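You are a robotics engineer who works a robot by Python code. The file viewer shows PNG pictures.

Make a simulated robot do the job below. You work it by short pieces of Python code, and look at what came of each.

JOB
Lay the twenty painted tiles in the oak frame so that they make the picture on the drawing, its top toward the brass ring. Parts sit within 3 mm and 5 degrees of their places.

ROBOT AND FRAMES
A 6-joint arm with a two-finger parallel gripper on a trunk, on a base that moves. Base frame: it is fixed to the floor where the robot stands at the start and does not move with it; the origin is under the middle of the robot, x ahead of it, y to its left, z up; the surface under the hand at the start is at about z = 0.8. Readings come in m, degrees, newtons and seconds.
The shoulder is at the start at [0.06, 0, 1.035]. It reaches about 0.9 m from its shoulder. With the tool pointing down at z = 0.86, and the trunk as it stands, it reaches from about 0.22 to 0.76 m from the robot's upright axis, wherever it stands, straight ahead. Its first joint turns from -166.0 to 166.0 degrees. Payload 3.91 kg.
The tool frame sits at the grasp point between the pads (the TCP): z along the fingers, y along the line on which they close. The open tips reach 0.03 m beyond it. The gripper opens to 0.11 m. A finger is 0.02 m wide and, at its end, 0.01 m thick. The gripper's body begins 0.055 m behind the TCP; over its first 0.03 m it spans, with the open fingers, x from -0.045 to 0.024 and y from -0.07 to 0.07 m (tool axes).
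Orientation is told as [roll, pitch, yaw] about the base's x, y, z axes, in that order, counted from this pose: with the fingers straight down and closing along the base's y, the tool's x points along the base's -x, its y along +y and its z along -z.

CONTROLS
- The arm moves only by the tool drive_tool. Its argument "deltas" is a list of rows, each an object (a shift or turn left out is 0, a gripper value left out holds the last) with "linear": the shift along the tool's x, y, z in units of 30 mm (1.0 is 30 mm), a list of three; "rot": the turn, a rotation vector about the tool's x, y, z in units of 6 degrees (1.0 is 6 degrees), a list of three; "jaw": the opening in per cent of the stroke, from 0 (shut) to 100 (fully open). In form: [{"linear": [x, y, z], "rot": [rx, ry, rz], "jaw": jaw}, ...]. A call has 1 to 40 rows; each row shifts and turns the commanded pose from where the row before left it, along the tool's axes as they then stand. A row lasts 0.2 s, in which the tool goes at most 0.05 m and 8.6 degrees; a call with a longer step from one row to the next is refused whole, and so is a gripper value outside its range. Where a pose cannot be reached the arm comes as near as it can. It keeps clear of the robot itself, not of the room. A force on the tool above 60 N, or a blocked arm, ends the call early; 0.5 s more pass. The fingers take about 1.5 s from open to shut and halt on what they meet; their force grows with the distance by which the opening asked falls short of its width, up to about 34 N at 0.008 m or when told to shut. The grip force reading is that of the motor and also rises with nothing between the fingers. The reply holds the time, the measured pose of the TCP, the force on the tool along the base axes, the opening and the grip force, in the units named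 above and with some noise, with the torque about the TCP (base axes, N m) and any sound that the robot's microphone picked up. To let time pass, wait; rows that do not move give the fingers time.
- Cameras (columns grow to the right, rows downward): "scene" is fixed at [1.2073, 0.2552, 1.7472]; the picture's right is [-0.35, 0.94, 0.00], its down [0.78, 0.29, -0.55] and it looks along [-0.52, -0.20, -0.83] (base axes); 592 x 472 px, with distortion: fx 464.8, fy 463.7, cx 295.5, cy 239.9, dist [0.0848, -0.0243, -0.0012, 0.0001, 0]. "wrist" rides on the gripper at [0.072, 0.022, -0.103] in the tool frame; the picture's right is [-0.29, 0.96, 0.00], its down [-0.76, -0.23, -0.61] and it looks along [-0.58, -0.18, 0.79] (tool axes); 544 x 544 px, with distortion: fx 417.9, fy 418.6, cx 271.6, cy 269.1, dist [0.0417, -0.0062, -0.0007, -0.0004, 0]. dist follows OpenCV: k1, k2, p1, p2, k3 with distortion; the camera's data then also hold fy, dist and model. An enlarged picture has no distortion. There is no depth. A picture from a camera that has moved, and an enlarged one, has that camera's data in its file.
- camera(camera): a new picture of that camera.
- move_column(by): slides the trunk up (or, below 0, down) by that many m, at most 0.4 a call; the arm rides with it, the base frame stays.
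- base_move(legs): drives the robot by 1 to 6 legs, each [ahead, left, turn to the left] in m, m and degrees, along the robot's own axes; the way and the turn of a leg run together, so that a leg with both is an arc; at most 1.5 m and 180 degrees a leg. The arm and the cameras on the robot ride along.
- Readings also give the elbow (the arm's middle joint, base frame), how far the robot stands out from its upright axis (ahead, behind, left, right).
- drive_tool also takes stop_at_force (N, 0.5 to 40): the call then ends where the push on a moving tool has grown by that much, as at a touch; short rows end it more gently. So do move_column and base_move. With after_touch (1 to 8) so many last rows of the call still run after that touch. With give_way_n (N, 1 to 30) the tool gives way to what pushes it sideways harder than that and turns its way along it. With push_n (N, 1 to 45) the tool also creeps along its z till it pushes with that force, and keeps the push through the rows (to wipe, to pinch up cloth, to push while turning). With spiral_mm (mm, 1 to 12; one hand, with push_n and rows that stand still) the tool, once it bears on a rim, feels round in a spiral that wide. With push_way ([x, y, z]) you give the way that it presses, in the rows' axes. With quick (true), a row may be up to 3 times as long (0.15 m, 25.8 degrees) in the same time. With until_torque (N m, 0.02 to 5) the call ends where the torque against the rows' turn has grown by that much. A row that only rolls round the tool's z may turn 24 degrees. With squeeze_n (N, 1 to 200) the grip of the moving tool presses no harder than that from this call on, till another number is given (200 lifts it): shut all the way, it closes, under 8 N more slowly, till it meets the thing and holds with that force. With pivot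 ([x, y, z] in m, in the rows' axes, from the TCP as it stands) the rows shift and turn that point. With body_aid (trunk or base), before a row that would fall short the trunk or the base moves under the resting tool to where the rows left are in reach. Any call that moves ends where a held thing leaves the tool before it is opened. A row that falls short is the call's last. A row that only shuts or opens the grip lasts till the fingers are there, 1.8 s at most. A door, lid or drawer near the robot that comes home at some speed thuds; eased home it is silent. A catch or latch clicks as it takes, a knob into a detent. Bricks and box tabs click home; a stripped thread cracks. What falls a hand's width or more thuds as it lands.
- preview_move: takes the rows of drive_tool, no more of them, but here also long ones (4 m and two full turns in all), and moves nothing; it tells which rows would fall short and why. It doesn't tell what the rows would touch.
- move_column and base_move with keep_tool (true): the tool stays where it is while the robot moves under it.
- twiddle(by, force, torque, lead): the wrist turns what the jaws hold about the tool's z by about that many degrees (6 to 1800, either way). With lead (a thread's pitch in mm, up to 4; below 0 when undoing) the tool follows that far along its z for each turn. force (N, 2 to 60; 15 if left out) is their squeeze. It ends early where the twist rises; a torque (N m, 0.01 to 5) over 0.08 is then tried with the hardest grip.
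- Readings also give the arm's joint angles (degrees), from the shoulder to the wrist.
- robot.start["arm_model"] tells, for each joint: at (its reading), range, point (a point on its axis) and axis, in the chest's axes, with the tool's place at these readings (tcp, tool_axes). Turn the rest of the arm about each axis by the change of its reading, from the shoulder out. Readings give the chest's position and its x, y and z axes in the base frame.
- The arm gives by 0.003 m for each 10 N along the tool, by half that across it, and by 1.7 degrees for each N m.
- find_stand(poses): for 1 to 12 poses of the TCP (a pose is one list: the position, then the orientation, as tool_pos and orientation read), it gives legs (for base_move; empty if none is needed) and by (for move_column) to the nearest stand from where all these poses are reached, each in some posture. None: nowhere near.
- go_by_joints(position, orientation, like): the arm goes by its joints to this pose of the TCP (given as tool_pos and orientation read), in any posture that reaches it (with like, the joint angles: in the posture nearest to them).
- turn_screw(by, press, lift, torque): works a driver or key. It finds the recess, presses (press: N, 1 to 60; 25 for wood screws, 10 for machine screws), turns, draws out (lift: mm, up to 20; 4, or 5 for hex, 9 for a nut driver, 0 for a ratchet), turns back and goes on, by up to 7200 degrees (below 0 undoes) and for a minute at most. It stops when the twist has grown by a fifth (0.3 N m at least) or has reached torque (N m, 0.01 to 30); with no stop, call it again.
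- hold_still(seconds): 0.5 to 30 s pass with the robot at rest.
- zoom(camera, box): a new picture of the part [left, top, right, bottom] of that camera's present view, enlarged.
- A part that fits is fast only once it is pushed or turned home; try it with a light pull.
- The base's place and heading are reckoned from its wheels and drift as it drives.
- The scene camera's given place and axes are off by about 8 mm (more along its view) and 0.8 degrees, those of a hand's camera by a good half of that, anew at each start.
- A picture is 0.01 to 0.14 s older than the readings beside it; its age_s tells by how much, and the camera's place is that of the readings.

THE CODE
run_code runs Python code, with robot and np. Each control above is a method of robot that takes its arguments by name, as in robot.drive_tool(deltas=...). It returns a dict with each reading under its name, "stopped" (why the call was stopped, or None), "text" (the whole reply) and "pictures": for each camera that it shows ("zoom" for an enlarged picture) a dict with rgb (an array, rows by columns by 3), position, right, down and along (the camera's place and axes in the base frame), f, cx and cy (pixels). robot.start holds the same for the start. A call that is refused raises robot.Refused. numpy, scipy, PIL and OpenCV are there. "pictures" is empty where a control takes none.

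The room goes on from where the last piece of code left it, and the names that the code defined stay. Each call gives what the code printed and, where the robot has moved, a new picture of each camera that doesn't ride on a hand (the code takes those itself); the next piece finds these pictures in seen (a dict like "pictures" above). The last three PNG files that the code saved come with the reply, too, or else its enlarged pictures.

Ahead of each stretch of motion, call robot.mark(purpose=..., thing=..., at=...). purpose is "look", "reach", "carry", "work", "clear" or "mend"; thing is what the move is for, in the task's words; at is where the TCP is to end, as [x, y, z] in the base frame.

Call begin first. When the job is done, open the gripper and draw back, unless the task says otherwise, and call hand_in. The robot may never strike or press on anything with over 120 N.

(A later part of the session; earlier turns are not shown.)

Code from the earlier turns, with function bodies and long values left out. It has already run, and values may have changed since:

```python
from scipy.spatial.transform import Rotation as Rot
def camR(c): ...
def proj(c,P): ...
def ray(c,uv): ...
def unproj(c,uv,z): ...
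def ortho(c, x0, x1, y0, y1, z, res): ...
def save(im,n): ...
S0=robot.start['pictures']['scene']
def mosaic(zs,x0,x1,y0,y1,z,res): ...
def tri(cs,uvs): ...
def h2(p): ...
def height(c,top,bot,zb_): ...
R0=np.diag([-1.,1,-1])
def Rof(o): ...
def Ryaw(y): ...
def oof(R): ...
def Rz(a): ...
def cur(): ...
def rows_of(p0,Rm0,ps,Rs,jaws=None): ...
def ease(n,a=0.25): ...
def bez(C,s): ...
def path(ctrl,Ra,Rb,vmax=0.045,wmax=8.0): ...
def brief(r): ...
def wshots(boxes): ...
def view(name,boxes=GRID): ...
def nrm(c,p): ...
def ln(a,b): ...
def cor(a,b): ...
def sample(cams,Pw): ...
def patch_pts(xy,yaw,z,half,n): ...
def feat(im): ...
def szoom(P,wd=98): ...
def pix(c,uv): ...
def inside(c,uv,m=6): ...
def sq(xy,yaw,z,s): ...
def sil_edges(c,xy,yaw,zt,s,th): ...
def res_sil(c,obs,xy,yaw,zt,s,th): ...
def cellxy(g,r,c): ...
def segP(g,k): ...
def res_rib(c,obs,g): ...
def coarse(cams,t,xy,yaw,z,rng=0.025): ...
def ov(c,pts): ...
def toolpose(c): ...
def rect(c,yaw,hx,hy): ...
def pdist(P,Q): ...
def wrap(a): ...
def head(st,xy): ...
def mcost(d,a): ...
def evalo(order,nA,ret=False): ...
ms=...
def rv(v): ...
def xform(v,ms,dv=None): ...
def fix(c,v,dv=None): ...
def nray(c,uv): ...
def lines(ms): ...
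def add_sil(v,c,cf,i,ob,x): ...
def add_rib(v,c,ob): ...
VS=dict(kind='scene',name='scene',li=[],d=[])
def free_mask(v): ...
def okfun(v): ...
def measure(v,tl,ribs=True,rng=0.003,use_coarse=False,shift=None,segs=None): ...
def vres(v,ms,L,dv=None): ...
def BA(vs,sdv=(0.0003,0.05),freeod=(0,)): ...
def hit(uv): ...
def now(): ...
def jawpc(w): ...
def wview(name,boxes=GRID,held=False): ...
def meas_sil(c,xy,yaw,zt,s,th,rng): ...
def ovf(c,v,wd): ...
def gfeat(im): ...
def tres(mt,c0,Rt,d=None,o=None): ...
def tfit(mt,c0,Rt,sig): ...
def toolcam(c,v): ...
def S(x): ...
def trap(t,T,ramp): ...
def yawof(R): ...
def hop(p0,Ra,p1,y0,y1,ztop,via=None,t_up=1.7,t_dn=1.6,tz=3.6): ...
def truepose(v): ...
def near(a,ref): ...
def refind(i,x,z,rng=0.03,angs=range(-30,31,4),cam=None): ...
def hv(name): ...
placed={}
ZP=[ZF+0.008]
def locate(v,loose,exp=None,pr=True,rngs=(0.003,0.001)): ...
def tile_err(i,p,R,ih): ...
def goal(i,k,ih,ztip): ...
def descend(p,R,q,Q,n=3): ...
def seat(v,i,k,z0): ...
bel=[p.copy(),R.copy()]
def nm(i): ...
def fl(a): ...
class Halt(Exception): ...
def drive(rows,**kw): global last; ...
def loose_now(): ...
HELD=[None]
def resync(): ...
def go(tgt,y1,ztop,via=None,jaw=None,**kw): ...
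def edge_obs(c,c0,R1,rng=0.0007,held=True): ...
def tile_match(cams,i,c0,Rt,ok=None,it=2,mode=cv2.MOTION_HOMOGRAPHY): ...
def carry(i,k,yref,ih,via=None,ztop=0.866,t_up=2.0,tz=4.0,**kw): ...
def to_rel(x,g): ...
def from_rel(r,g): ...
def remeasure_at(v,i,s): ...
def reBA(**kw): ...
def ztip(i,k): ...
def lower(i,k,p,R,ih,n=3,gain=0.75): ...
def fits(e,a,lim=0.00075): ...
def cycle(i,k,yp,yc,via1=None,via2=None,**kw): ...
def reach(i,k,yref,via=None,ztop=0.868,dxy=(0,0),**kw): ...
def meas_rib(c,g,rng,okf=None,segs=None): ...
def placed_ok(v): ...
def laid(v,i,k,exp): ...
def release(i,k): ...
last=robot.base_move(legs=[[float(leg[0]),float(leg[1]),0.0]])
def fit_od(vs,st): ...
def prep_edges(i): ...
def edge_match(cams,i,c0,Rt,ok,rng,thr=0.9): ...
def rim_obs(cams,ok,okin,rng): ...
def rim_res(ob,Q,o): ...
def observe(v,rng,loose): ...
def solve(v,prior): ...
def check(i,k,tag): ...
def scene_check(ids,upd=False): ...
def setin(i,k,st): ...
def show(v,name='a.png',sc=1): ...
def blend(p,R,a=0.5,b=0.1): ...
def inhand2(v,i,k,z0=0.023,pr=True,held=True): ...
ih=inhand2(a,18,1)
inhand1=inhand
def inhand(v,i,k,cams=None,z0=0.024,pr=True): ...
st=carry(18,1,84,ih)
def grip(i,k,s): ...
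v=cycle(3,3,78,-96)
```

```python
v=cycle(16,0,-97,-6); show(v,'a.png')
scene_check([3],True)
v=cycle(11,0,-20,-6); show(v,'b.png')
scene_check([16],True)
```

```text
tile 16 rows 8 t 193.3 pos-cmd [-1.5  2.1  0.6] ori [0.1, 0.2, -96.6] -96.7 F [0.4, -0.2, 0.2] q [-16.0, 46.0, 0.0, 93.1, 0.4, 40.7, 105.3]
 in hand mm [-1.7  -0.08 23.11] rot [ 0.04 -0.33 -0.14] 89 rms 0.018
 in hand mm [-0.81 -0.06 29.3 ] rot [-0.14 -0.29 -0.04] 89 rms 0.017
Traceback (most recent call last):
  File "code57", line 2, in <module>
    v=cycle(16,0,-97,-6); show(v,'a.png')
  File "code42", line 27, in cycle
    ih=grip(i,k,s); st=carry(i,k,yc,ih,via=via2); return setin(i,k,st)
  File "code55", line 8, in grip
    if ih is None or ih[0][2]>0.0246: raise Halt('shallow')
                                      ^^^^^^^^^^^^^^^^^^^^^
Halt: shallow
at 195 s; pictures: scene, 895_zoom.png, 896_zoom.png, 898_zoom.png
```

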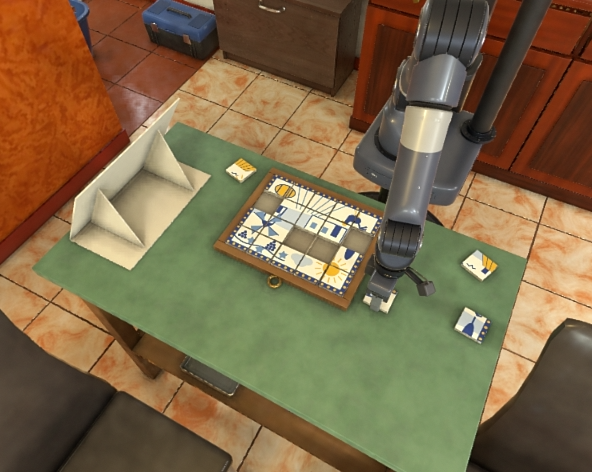

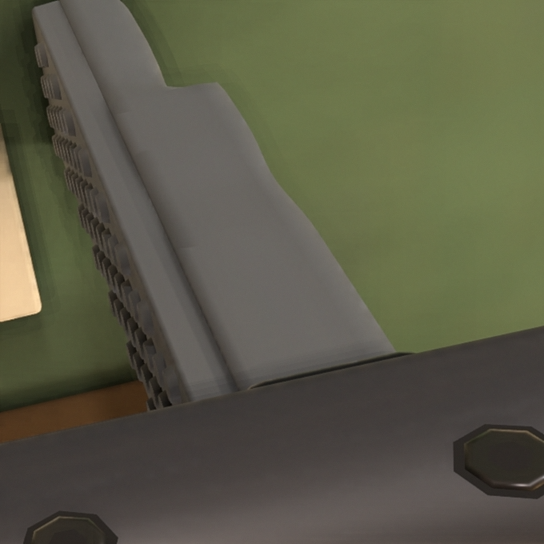

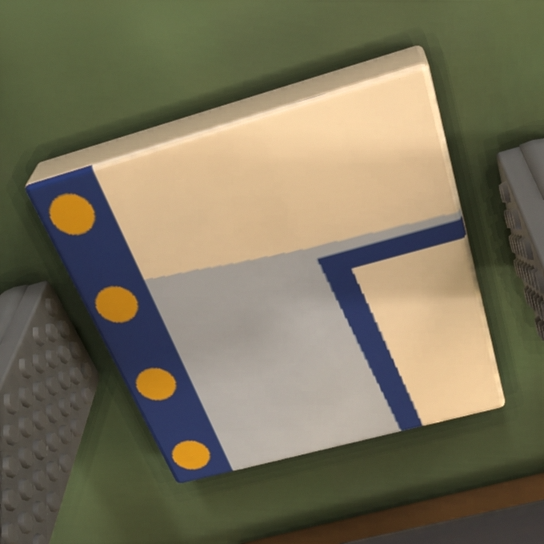

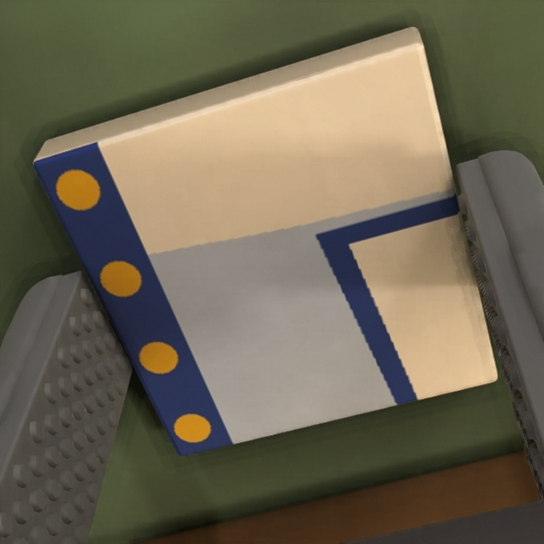

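```python
brief(last); print(last['text'].split('\n')[-1])
i,k=16,0; s=inhand(hv('g'),i,k)
robot.mark(purpose='mend',thing=nm(i)+' (grip too shallow)',at=fl(bel[0]-[0,0,0.0062]))
HELD[0]=None
drive([{'jaw':jawpc(0.065)}]); brief(last)
s=inhand(hv('g'),i,k); dz=s[0][2]-0.0231
drive([{'linear':[s[0][0]/0.06,0,dz/0.06]}]*2); s=inhand(hv('g'),i,k)
def close_lift(i,k):
    drive([{'jaw':0}]); HELD[0]=i; print(' closed',last['width'],last['gripper_force'],last['t'])
    if not 0.055<last['width']<0.0595: 
        drive([{}]); print(' closed',last['width'],last['gripper_force'],last['t'])
        if not 0.055<last['width']<0.0595: raise Halt('width')
    drive([{'linear':[0,0,-0.003/0.03]}]*2); ih=inhand(hv('g'),i,k)
    if ih is None or ih[0][2]>0.0246: raise Halt('shallow')
    return ih
if s[0][2]<0.0240: ih=close_lift(i,k); brief(last)
```

```text
{'t': 194.7, 'tool_pos': [0.6955, 0.2561, 0.837], 'orientation': [0.0, 0.2, -96.7], 'contact_force': [-0.9, -0.4, 0.1], 'width': 0.0578, 'gripper_force': 0.2, 'joint angles': [-15.9, 45.2, 0.0, 92.9, 0.4, 41.8, 105.2], 'stopped': None}
chest axes: [[0.9925, -0.1225, -0.0008], [0.1225, 0.9925, -0.0008], [0.0009, 0.0006, 1.0]]
 in hand mm [-0.81 -0.06 29.3 ] rot [-0.12 -0.29 -0.03] 89 rms 0.019
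{'t': 195.5, 'tool_pos': [0.6954, 0.2562, 0.8375], 'orientation': [0.0, 0.2, -96.7], 'contact_force': [-0.3, 0.0, -1.3], 'width': 0.0649, 'gripper_force': 0.0, 'joint angles': [-15.9, 45.2, 0.0, 92.9, 0.4, 41.9, 105.3], 'stopped': None}
 in hand mm [-0.98  0.06 29.7 ] rot [-0.15 -0.22 -0.01] 89 rms 0.019
 in hand mm [-0.39 -0.28 23.1 ] rot [-0.13 -0.25 -0.02] 89 rms 0.02
 closed 0.0569 33.8 197.4
 in hand mm [ 0.28 -0.08 22.96] rot [-0.18 -0.2  -0.04] 89 rms 0.018
{'t': 198.1, 'tool_pos': [0.6955, 0.2527, 0.8351], 'orientation': [0.3, 0.3, -96.7], 'contact_force': [0.5, -0.1, 0.2], 'width': 0.0569, 'gripper_force': 33.6, 'joint angles': [-15.7, 45.2, 0.0, 93.3, 0.4, 41.2, 105.1], 'stopped': None}
at 198 s; pictures: scene, 902_zoom.png, 904_zoom.png, 907_zoom.png
```

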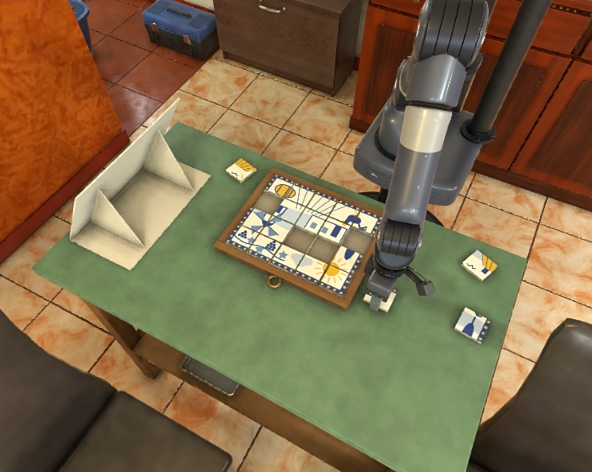

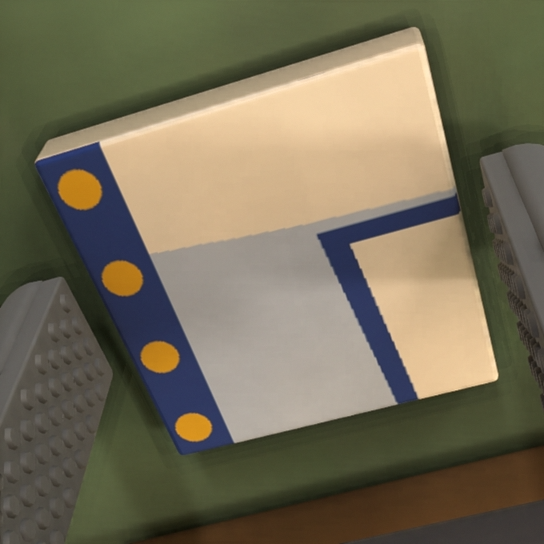

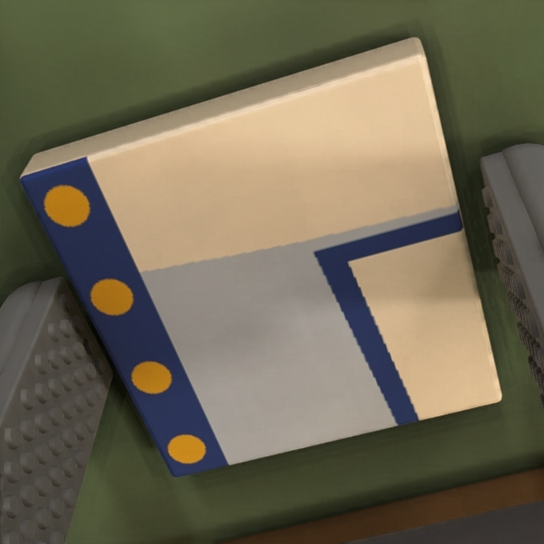

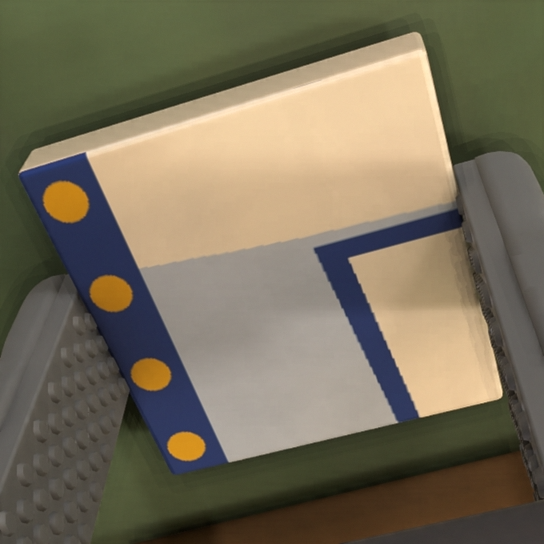

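```python
st=carry(16,0,-6,ih); v=setin(16,0,st); show(v,'a.png')
scene_check([3],True)
def grip(i,k,s):
    c=s[0]; dz=c[2]-0.0231; rows=[]
    if dz>0.0006 or abs(c[1])>0.003 or abs(c[0])>0.004: rows.append({'linear':[c[0]/0.03,(c[1]+0.0002)/0.03,max(dz,0)/0.03]})
    drive(rows+[{'jaw':0}]); HELD[0]=i; print(' closed',last['width'],last['gripper_force'],last['t'])
    if last['gripper_force']<28: drive([{}]*2); print(' closed',last['width'],last['gripper_force'],last['t'])
    if not 0.055<last['width']<0.0595 or last['gripper_force']<28: raise Halt('grip')
    drive([{'linear':[0,0,-0.003/0.03]}]*2); ih=inhand(hv('g'),i,k)
    if ih is None or ih[0][2]>0.0246 or last['gripper_force']<28: raise Halt('shallow')
    return ih
v=cycle(11,0,-20,-6); show(v,'b.png')
scene_check([16],True)
```

```text
in hand mm [ 0.25 -0.07 25.77] rot [-0.04 -0.79  0.01] 89 rms 0.019
 seen {'sil': 0, 'rib': 0, 'rim': 8, 'tiles': {12: 40, 5: 4, 6: 26, 2: 39, 14: 76}, 'scene': 78} fit {12: 0.03, 5: 0.08, 6: 0.04, 2: 0.09, 14: 0.05, 'rim': 0.06, 'scene': 0.05} off prior [-1.96  0.01  0.02 -0.01  0.1  -0.01] sd [0.11 0.09 0.11 0.07]
 hov: err mm [-1.03 -1.17] yaw 0.03 tip z 0.8257 off cmd [-1.29 -0.98  0.47] tilt [-0.15 -0.27] F [0.2, -0.4, -1.1] t 201.8
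 seen {'sil': 0, 'rib': 0, 'rim': 6, 'tiles': {12: 42, 5: 4, 6: 26, 2: 38, 14: 76}, 'scene': 78} fit {12: 0.04, 5: 0.04, 6: 0.01, 2: 0.06, 14: 0.05, 'rim': 0.15, 'scene': 0.04} off prior [-1.43  0.02 -0.34  0.    0.03 -0.05] sd [0.1  0.08 0.11 0.07]
 low: err mm [-0.32  0.23] yaw -0.06 tip z 0.8211 off cmd [-1.2  -0.29 -0.12] tilt [-0.2 -0.2] F [-0.1, -1.0, 0.2] t 203.2
 below hand mm [ 0.3  -0.04 31.65] rot [-0.11 -0.12 -0.11] cc 0.998
 LAID 16 (2, 4) err mm [0.19 0.51] yaw 0.06 top z 0.8205 tilt 0.28
  scene 3 err mm [0.28 0.43] yaw -0.17 vs wrist [-0.04  0.12] rms 0.036 120
tile 11 rows 9 t 205.9 pos-cmd [-0.5  1.1 -1.3] ori [0.0, 0.0, -20.2] -20.4 F [0.4, -1.1, 1.2] q [54.0, 45.9, 0.0, 93.4, 0.0, 40.6, -40.9]
 in hand mm [-0.51  0.38 22.76] rot [-0.13  0.04  0.1 ] 63 rms 0.031
 closed 0.0567 33.2 207.0
 in hand mm [-0.41 -0.14 22.94] rot [-0.04  0.03 -0.01] 61 rms 0.027
 in hand mm [-0.45 -0.15 22.95] rot [-0.05  0.04 -0.02] 62 rms 0.025
 seen {'sil': 0, 'rib': 0, 'rim': 0, 'tiles': {5: 17, 7: 47, 13: 29, 1: 20, 9: 30, 3: 77}, 'scene': 99} fit {5: 0.1, 7: 0.06, 13: 0.04, 1: 0.05, 9: 0.01, 3: 0.05, 'scene': 0.14} off prior [-0.75  0.79 -0.17  0.09  0.01 -0.  ] sd [0.1  0.08 0.09 0.04]
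 hov: err mm [-0.27  0.7 ] yaw -0.22 tip z 0.8253 off cmd [-0.26  0.68  0.04] tilt [ 0.13 -0.03] F [0.5, 0.9, -0.8] t 210.6
 seen {'sil': 0, 'rib': 0, 'rim': 0, 'tiles': {5: 16, 7: 47, 13: 23, 1: 22, 9: 28, 15: 3, 3: 77}, 'scene': 99} fit {5: 0.12, 7: 0.04, 13: 0.01, 1: 0.05, 9: 0.0, 15: 0.04, 3: 0.05, 'scene': 0.21} off prior [-0.47  0.15 -0.23  0.1  -0.02  0.12] sd [0.1  0.08 0.09 0.04]
 low: err mm [ 0.26 -0.38] yaw 0.27 tip z 0.8216 off cmd [ 0.07 -0.   -0.08] tilt [0.14 0.13] F [-0.1, 0.1, -0.7] t 211.3
 below hand mm [-0.33 -0.96 32.77] rot [ 0.17 -0.16 -0.14] cc 0.996
 LAID 11 (1, 1) err mm [ 0.22 -0.49] yaw 0.38 top z 0.8204 tilt 0.08
  scene 16 err mm [0.   0.66] yaw 0.05 vs wrist [-0.17  0.17] rms 0.034 89
at 212 s; pictures: scene, a.png, b.png
```

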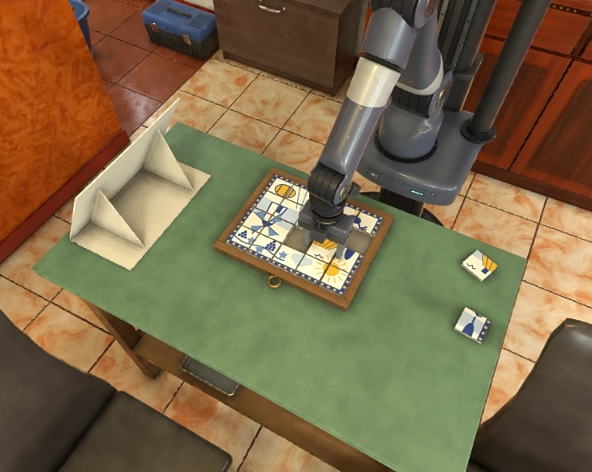

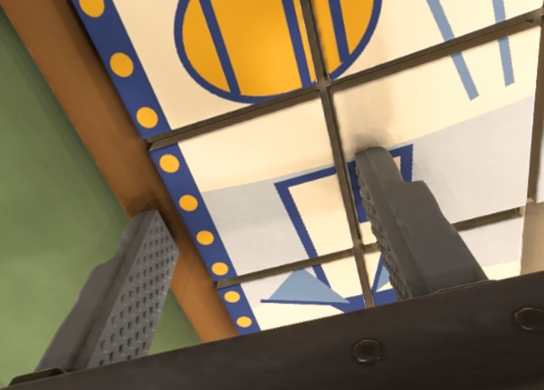

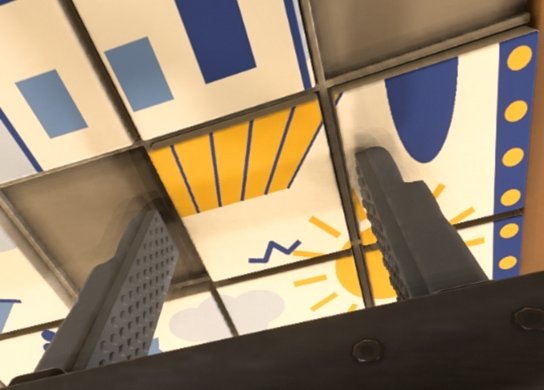

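```python
v=cycle(17,0,-12,-6); show(v,'a.png')
scene_check([11],True)
v=cycle(20,0,-28,-6); show(v,'b.png')
```

```text
tile 17 rows 14 t 216.2 pos-cmd [-1.7  1.5  1.2] ori [0.1, -0.2, -11.7] -12.1 F [0.5, 0.5, 0.0] q [-39.4, 52.4, 0.0, 78.9, -0.1, 48.5, 44.1]
 in hand mm [ 0.02 -1.29 22.88] rot [-0.08  0.19  0.27] 113 rms 0.017
 closed 0.0569 34.0 217.2
 in hand mm [ 0.2   0.03 23.2 ] rot [-0.18  0.16 -0.14] 113 rms 0.017
 in hand mm [ 0.19  0.03 23.17] rot [-0.18  0.23 -0.13] 113 rms 0.017
 seen {'sil': 0, 'rib': 0, 'rim': 5, 'tiles': {7: 52, 4: 30, 10: 60, 9: 18, 3: 20, 11: 12}, 'scene': 90} fit {7: 0.05, 4: 0.04, 10: 0.05, 9: 0.01, 3: 0.01, 11: 0.08, 'rim': 0.16, 'scene': 0.06} off prior [-0.14 -0.4   0.72 -0.03 -0.02  0.03] sd [0.1  0.07 0.14 0.06]
 hov: err mm [ 0.15 -0.3 ] yaw -0.23 tip z 0.8261 off cmd [ 0.03 -0.31  0.64] tilt [-0.01 -0.19] F [0.6, 0.5, -1.2] t 221.0
 seen {'sil': 0, 'rib': 0, 'rim': 5, 'tiles': {7: 52, 4: 31, 10: 57, 9: 13, 3: 20, 11: 8}, 'scene': 88} fit {7: 0.01, 4: 0.04, 10: 0.06, 9: 0.03, 3: 0.05, 11: 0.1, 'rim': 0.15, 'scene': 0.09} off prior [-0.48  0.01 -0.02  0.07 -0.02 -0.09] sd [0.1  0.07 0.14 0.06]
 low: err mm [-0.15 -0.08] yaw 0.27 tip z 0.8216 off cmd [-0.18 -0.24  0.53] tilt [-0.04 -0.15] F [-0.4, -0.5, -1.0] t 221.7
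 below hand mm [-0.09  0.01 31.98] rot [-0.01  0.08 -0.09] cc 0.999
 LAID 17 (2, 0) err mm [-0.03  0.01] yaw 0.21 top z 0.8206 tilt 0.11
  scene 11 err mm [-0.   -0.43] yaw 0.33 vs wrist [-0.22  0.09] rms 0.056 137
tile 20 rows 12 t 225.0 pos-cmd [-2.5  1.5  1.7] ori [0.0, -0.4, -27.4] -27.6 F [0.7, 0.0, -0.3] q [-50.8, 39.8, 0.0, 106.6, -0.6, 33.4, 71.6]
 in hand mm [-1.46 -1.06 24.87] rot [-0.11  0.47  0.  ] 101 rms 0.028
 closed 0.057 33.5 226.2
 in hand mm [ 0.7  -0.11 22.53] rot [-0.18  0.41  0.12] 100 rms 0.025
 in hand mm [ 0.58 -0.11 22.54] rot [-0.12  0.44  0.12] 100 rms 0.025
 seen {'sil': 0, 'rib': 0, 'rim': 0, 'tiles': {12: 35, 5: 54, 8: 18, 7: 11, 13: 23, 2: 16, 19: 4, 9: 31, 15: 26, 11: 44}, 'scene': 73} fit {12: 0.03, 5: 0.09, 8: 0.06, 7: 0.02, 13: 0.02, 2: 0.12, 19: 0.04, 9: 0.01, 15: 0.03, 11: 0.06, 'scene': 0.07} off prior [-1.15 -0.44 -0.2   0.09  0.04  0.07] sd [0.08 0.07 0.08 0.03]
 hov: err mm [-1.12 -0.5 ] yaw -0.24 tip z 0.8247 off cmd [-1.34 -0.48 -0.17] tilt [ 0.29 -0.12] F [-0.6, 0.0, -1.0] t 231.0
 seen {'sil': 0, 'rib': 0, 'rim': 0, 'tiles': {12: 35, 5: 55, 8: 13, 7: 10, 13: 19, 2: 9, 19: 7, 9: 31, 15: 22, 11: 43}, 'scene': 73} fit {12: 0.03, 5: 0.07, 8: 0.06, 7: 0.01, 13: 0.02, 2: 0.27, 19: 0.04, 9: 0.01, 15: 0.02, 11: 0.06, 'scene': 0.04} off prior [-0.7   0.09 -0.24  0.04  0.07 -0.01] sd [0.08 0.06 0.08 0.03]
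 low: err mm [ 0.05 -0.04] yaw 0.25 tip z 0.8218 off cmd [-0.92 -0.44 -0.05] tilt [ 0.3 -0.1] F [-0.1, 0.4, -1.3] t 231.8
 below hand mm [ 0.35  0.11 32.91] rot [0.15 0.11 0.03] cc 0.998
 LAID 20 (1, 2) err mm [ 0.24 -0.04] yaw 0.35 top z 0.8208 tilt 0.14
at 232 s; pictures: scene, a.png, b.png
```

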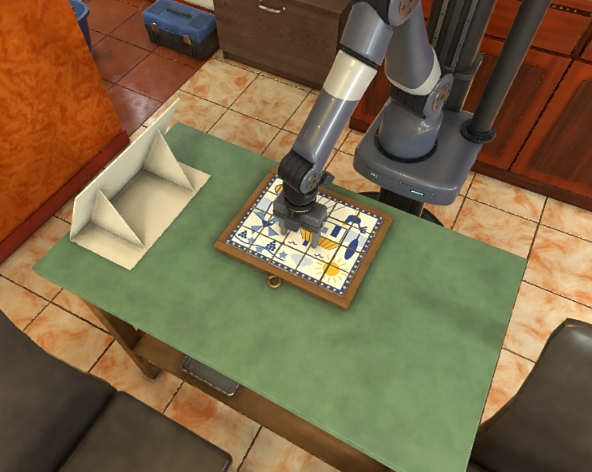

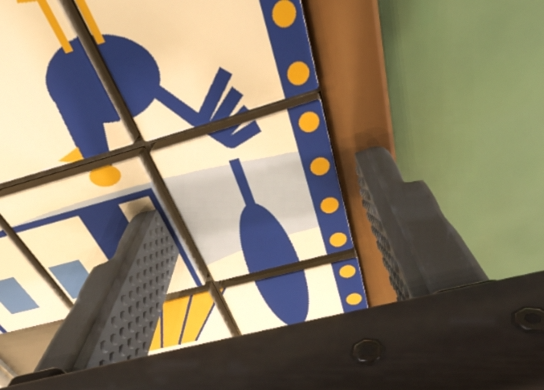

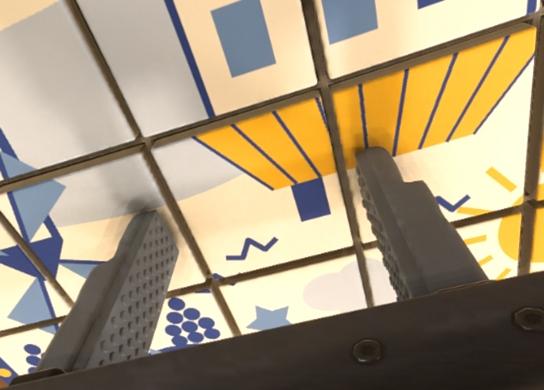

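```python
tgt=np.array([0.53,0.09,1.02])
robot.mark(purpose='clear',thing='the finished tile picture',at=fl(tgt))
ps,Rs=path([bel[0],bel[0]+[0,0,0.08],tgt],bel[1],bel[1],vmax=0.04)
drive(rows_of(bel[0],bel[1],ps,Rs,[None]+[100.]*(len(ps)-1))); brief(last)
scene_check(sorted(placed))
g=ms['g']; fz2=[fix(szoom(np.r_[g[:2],0.82]+Rz(g[2])@np.array([a,b,0])),VS) for a in (-0.1,0,0.1) for b in (-0.12,0,0.12)]
im=sample(fz2,patch_pts(g[:2]+[0.01,0],g[2],ZP[0],0.19,1000)); save(im,'a.png')
al=lambda P:np.ones(P.shape[:-1],bool); ob=[x for x in rim_obs(fz2,al,al,0.003) if x[0][0]=='o']
for n in {tuple(x[1].round(2)) for x in ob}: print('frame edge',n[:2],np.median([x[4] for x in ob if tuple(x[1].round(2))==n]).round(5))
S1=robot.camera(camera='scene')['pictures']['scene']; save(np.hstack([S0['rgb'],S1['rgb']]),'b.png')
```

```text
{'t': 234.5, 'tool_pos': [0.5277, 0.092, 1.0197], 'orientation': [0.3, -0.1, -5.3], 'contact_force': [-0.5, 0.6, -0.5], 'width': 0.1103, 'gripper_force': 0.0, 'joint angles': [12.6, 4.1, 0.0, 112.1, 0.3, 63.7, -14.3], 'stopped': None}
  scene 1 err mm [-0.53  0.35] yaw 0.08 vs wrist [ 0.01 -0.08] rms 0.032 140
  scene 2 err mm [0.04 0.49] yaw 0.14 vs wrist [-0.03  0.35] rms 0.028 79
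  scene 3 err mm [0.28 0.43] yaw -0.15 vs wrist [-0.02  0.06] rms 0.039 120
  scene 4 err mm [-0.28  0.04] yaw -0.21 vs wrist [-0.09 -0.01] rms 0.033 101
  scene 5 err mm [ 0.27 -0.1 ] yaw 0.05 vs wrist [-0.05 -0.1 ] rms 0.032 94
  scene 6 err mm [-0.23 -0.09] yaw 0.94 vs wrist [-0.01 -0.12] rms 0.029 145
  scene 7 err mm [ 0.18 -0.44] yaw 0.09 vs wrist [-0.   -0.08] rms 0.025 107
  scene 8 err mm [ 0.16 -0.17] yaw -0.16 vs wrist [-0.02 -0.07] rms 0.032 146
  scene 9 err mm [ 0.18 -0.3 ] yaw -0.28 vs wrist [-0.03 -0.02] rms 0.023 97
  scene 10 err mm [ 0.53 -0.03] yaw -0.17 vs wrist [-0.06 -0.17] rms 0.041 119
  scene 11 err mm [-0.01 -0.43] yaw 0.34 vs wrist [-0.11  0.05] rms 0.055 137
  scene 12 err mm [-0.16  0.11] yaw -0.07 vs wrist [-0.09  0.16] rms 0.054 119
  scene 13 err mm [-0.53 -0.57] yaw -0.08 vs wrist [-0.06 -0.1 ] rms 0.029 114
  scene 14 err mm [-0.29  0.43] yaw 0.01 vs wrist [-0.01 -0.01] rms 0.032 157
  scene 15 err mm [0.43 0.34] yaw 0.05 vs wrist [ 0.01 -0.02] rms 0.027 119
  scene 16 err mm [0.   0.66] yaw 0.05 vs wrist [-0.08  0.09] rms 0.035 89
  scene 17 err mm [-0.34  0.04] yaw 0.23 vs wrist [-0.31  0.06] rms 0.031 113
  scene 18 err mm [0.53 0.26] yaw 0.21 vs wrist [-0.05 -0.  ] rms 0.032 140
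  scene 19 err mm [-0.66  0.03] yaw 0.09 vs wrist [-0.06  0.03] rms 0.032 171
  scene 20 err mm [ 0.19 -0.08] yaw 0.34 vs wrist [-0.06 -0.03] rms 0.029 101
frame edge (np.float64(-0.1), np.float64(-0.99)) -0.0
frame edge (np.float64(0.99), np.float64(-0.1)) 5e-05
frame edge (np.float64(0.1), np.float64(0.99)) -0.0
frame edge (np.float64(-0.99), np.float64(0.1)) 5e-05
at 235 s; pictures: scene, a.png, b.png
```

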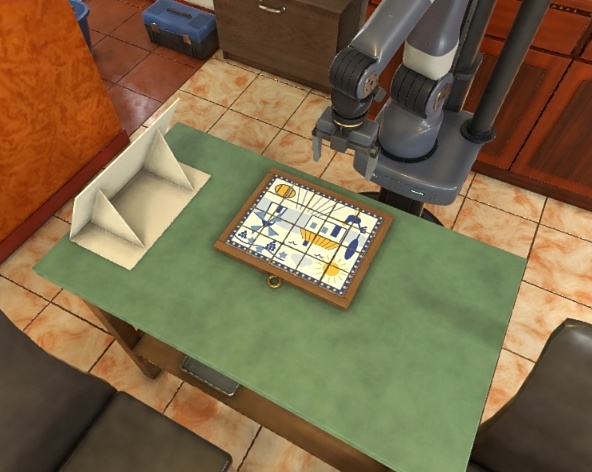

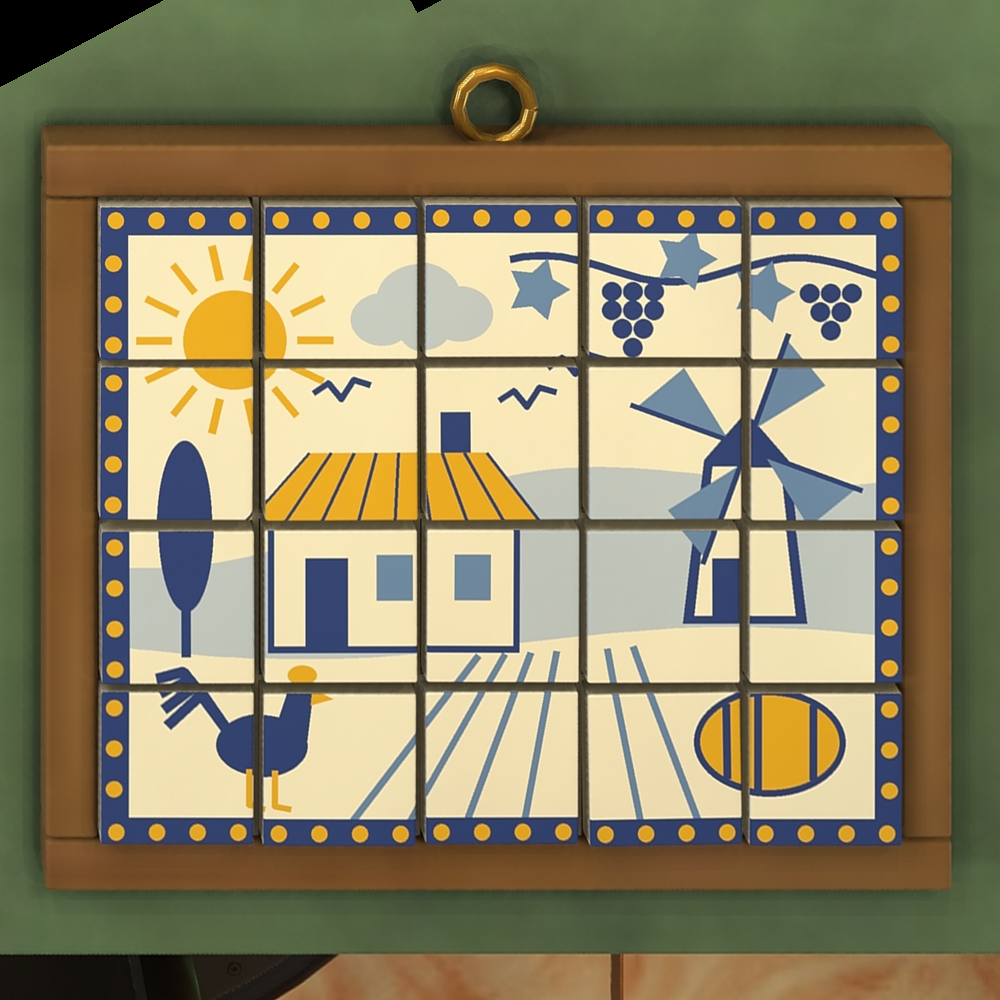

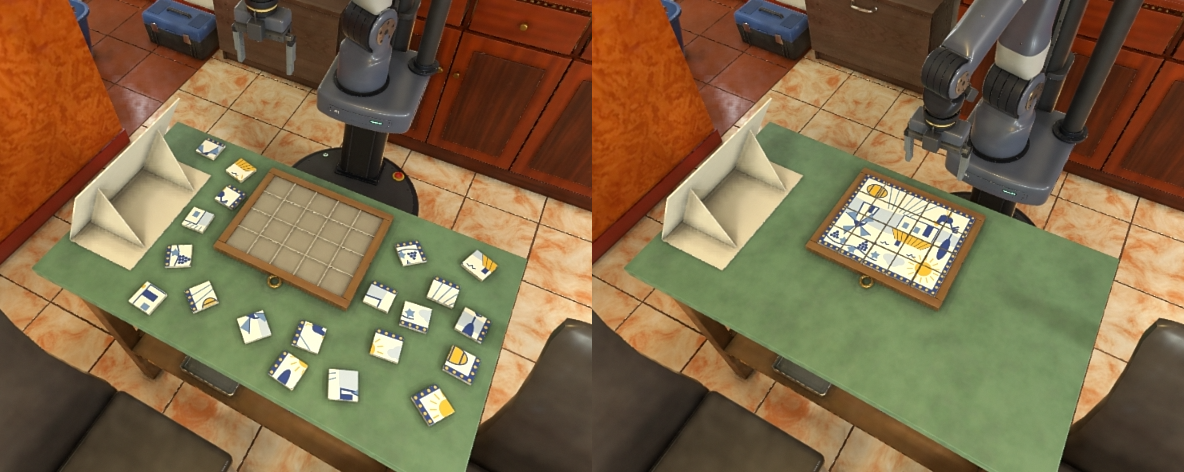

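Request:
hand_in()

```text
Handed in.
```

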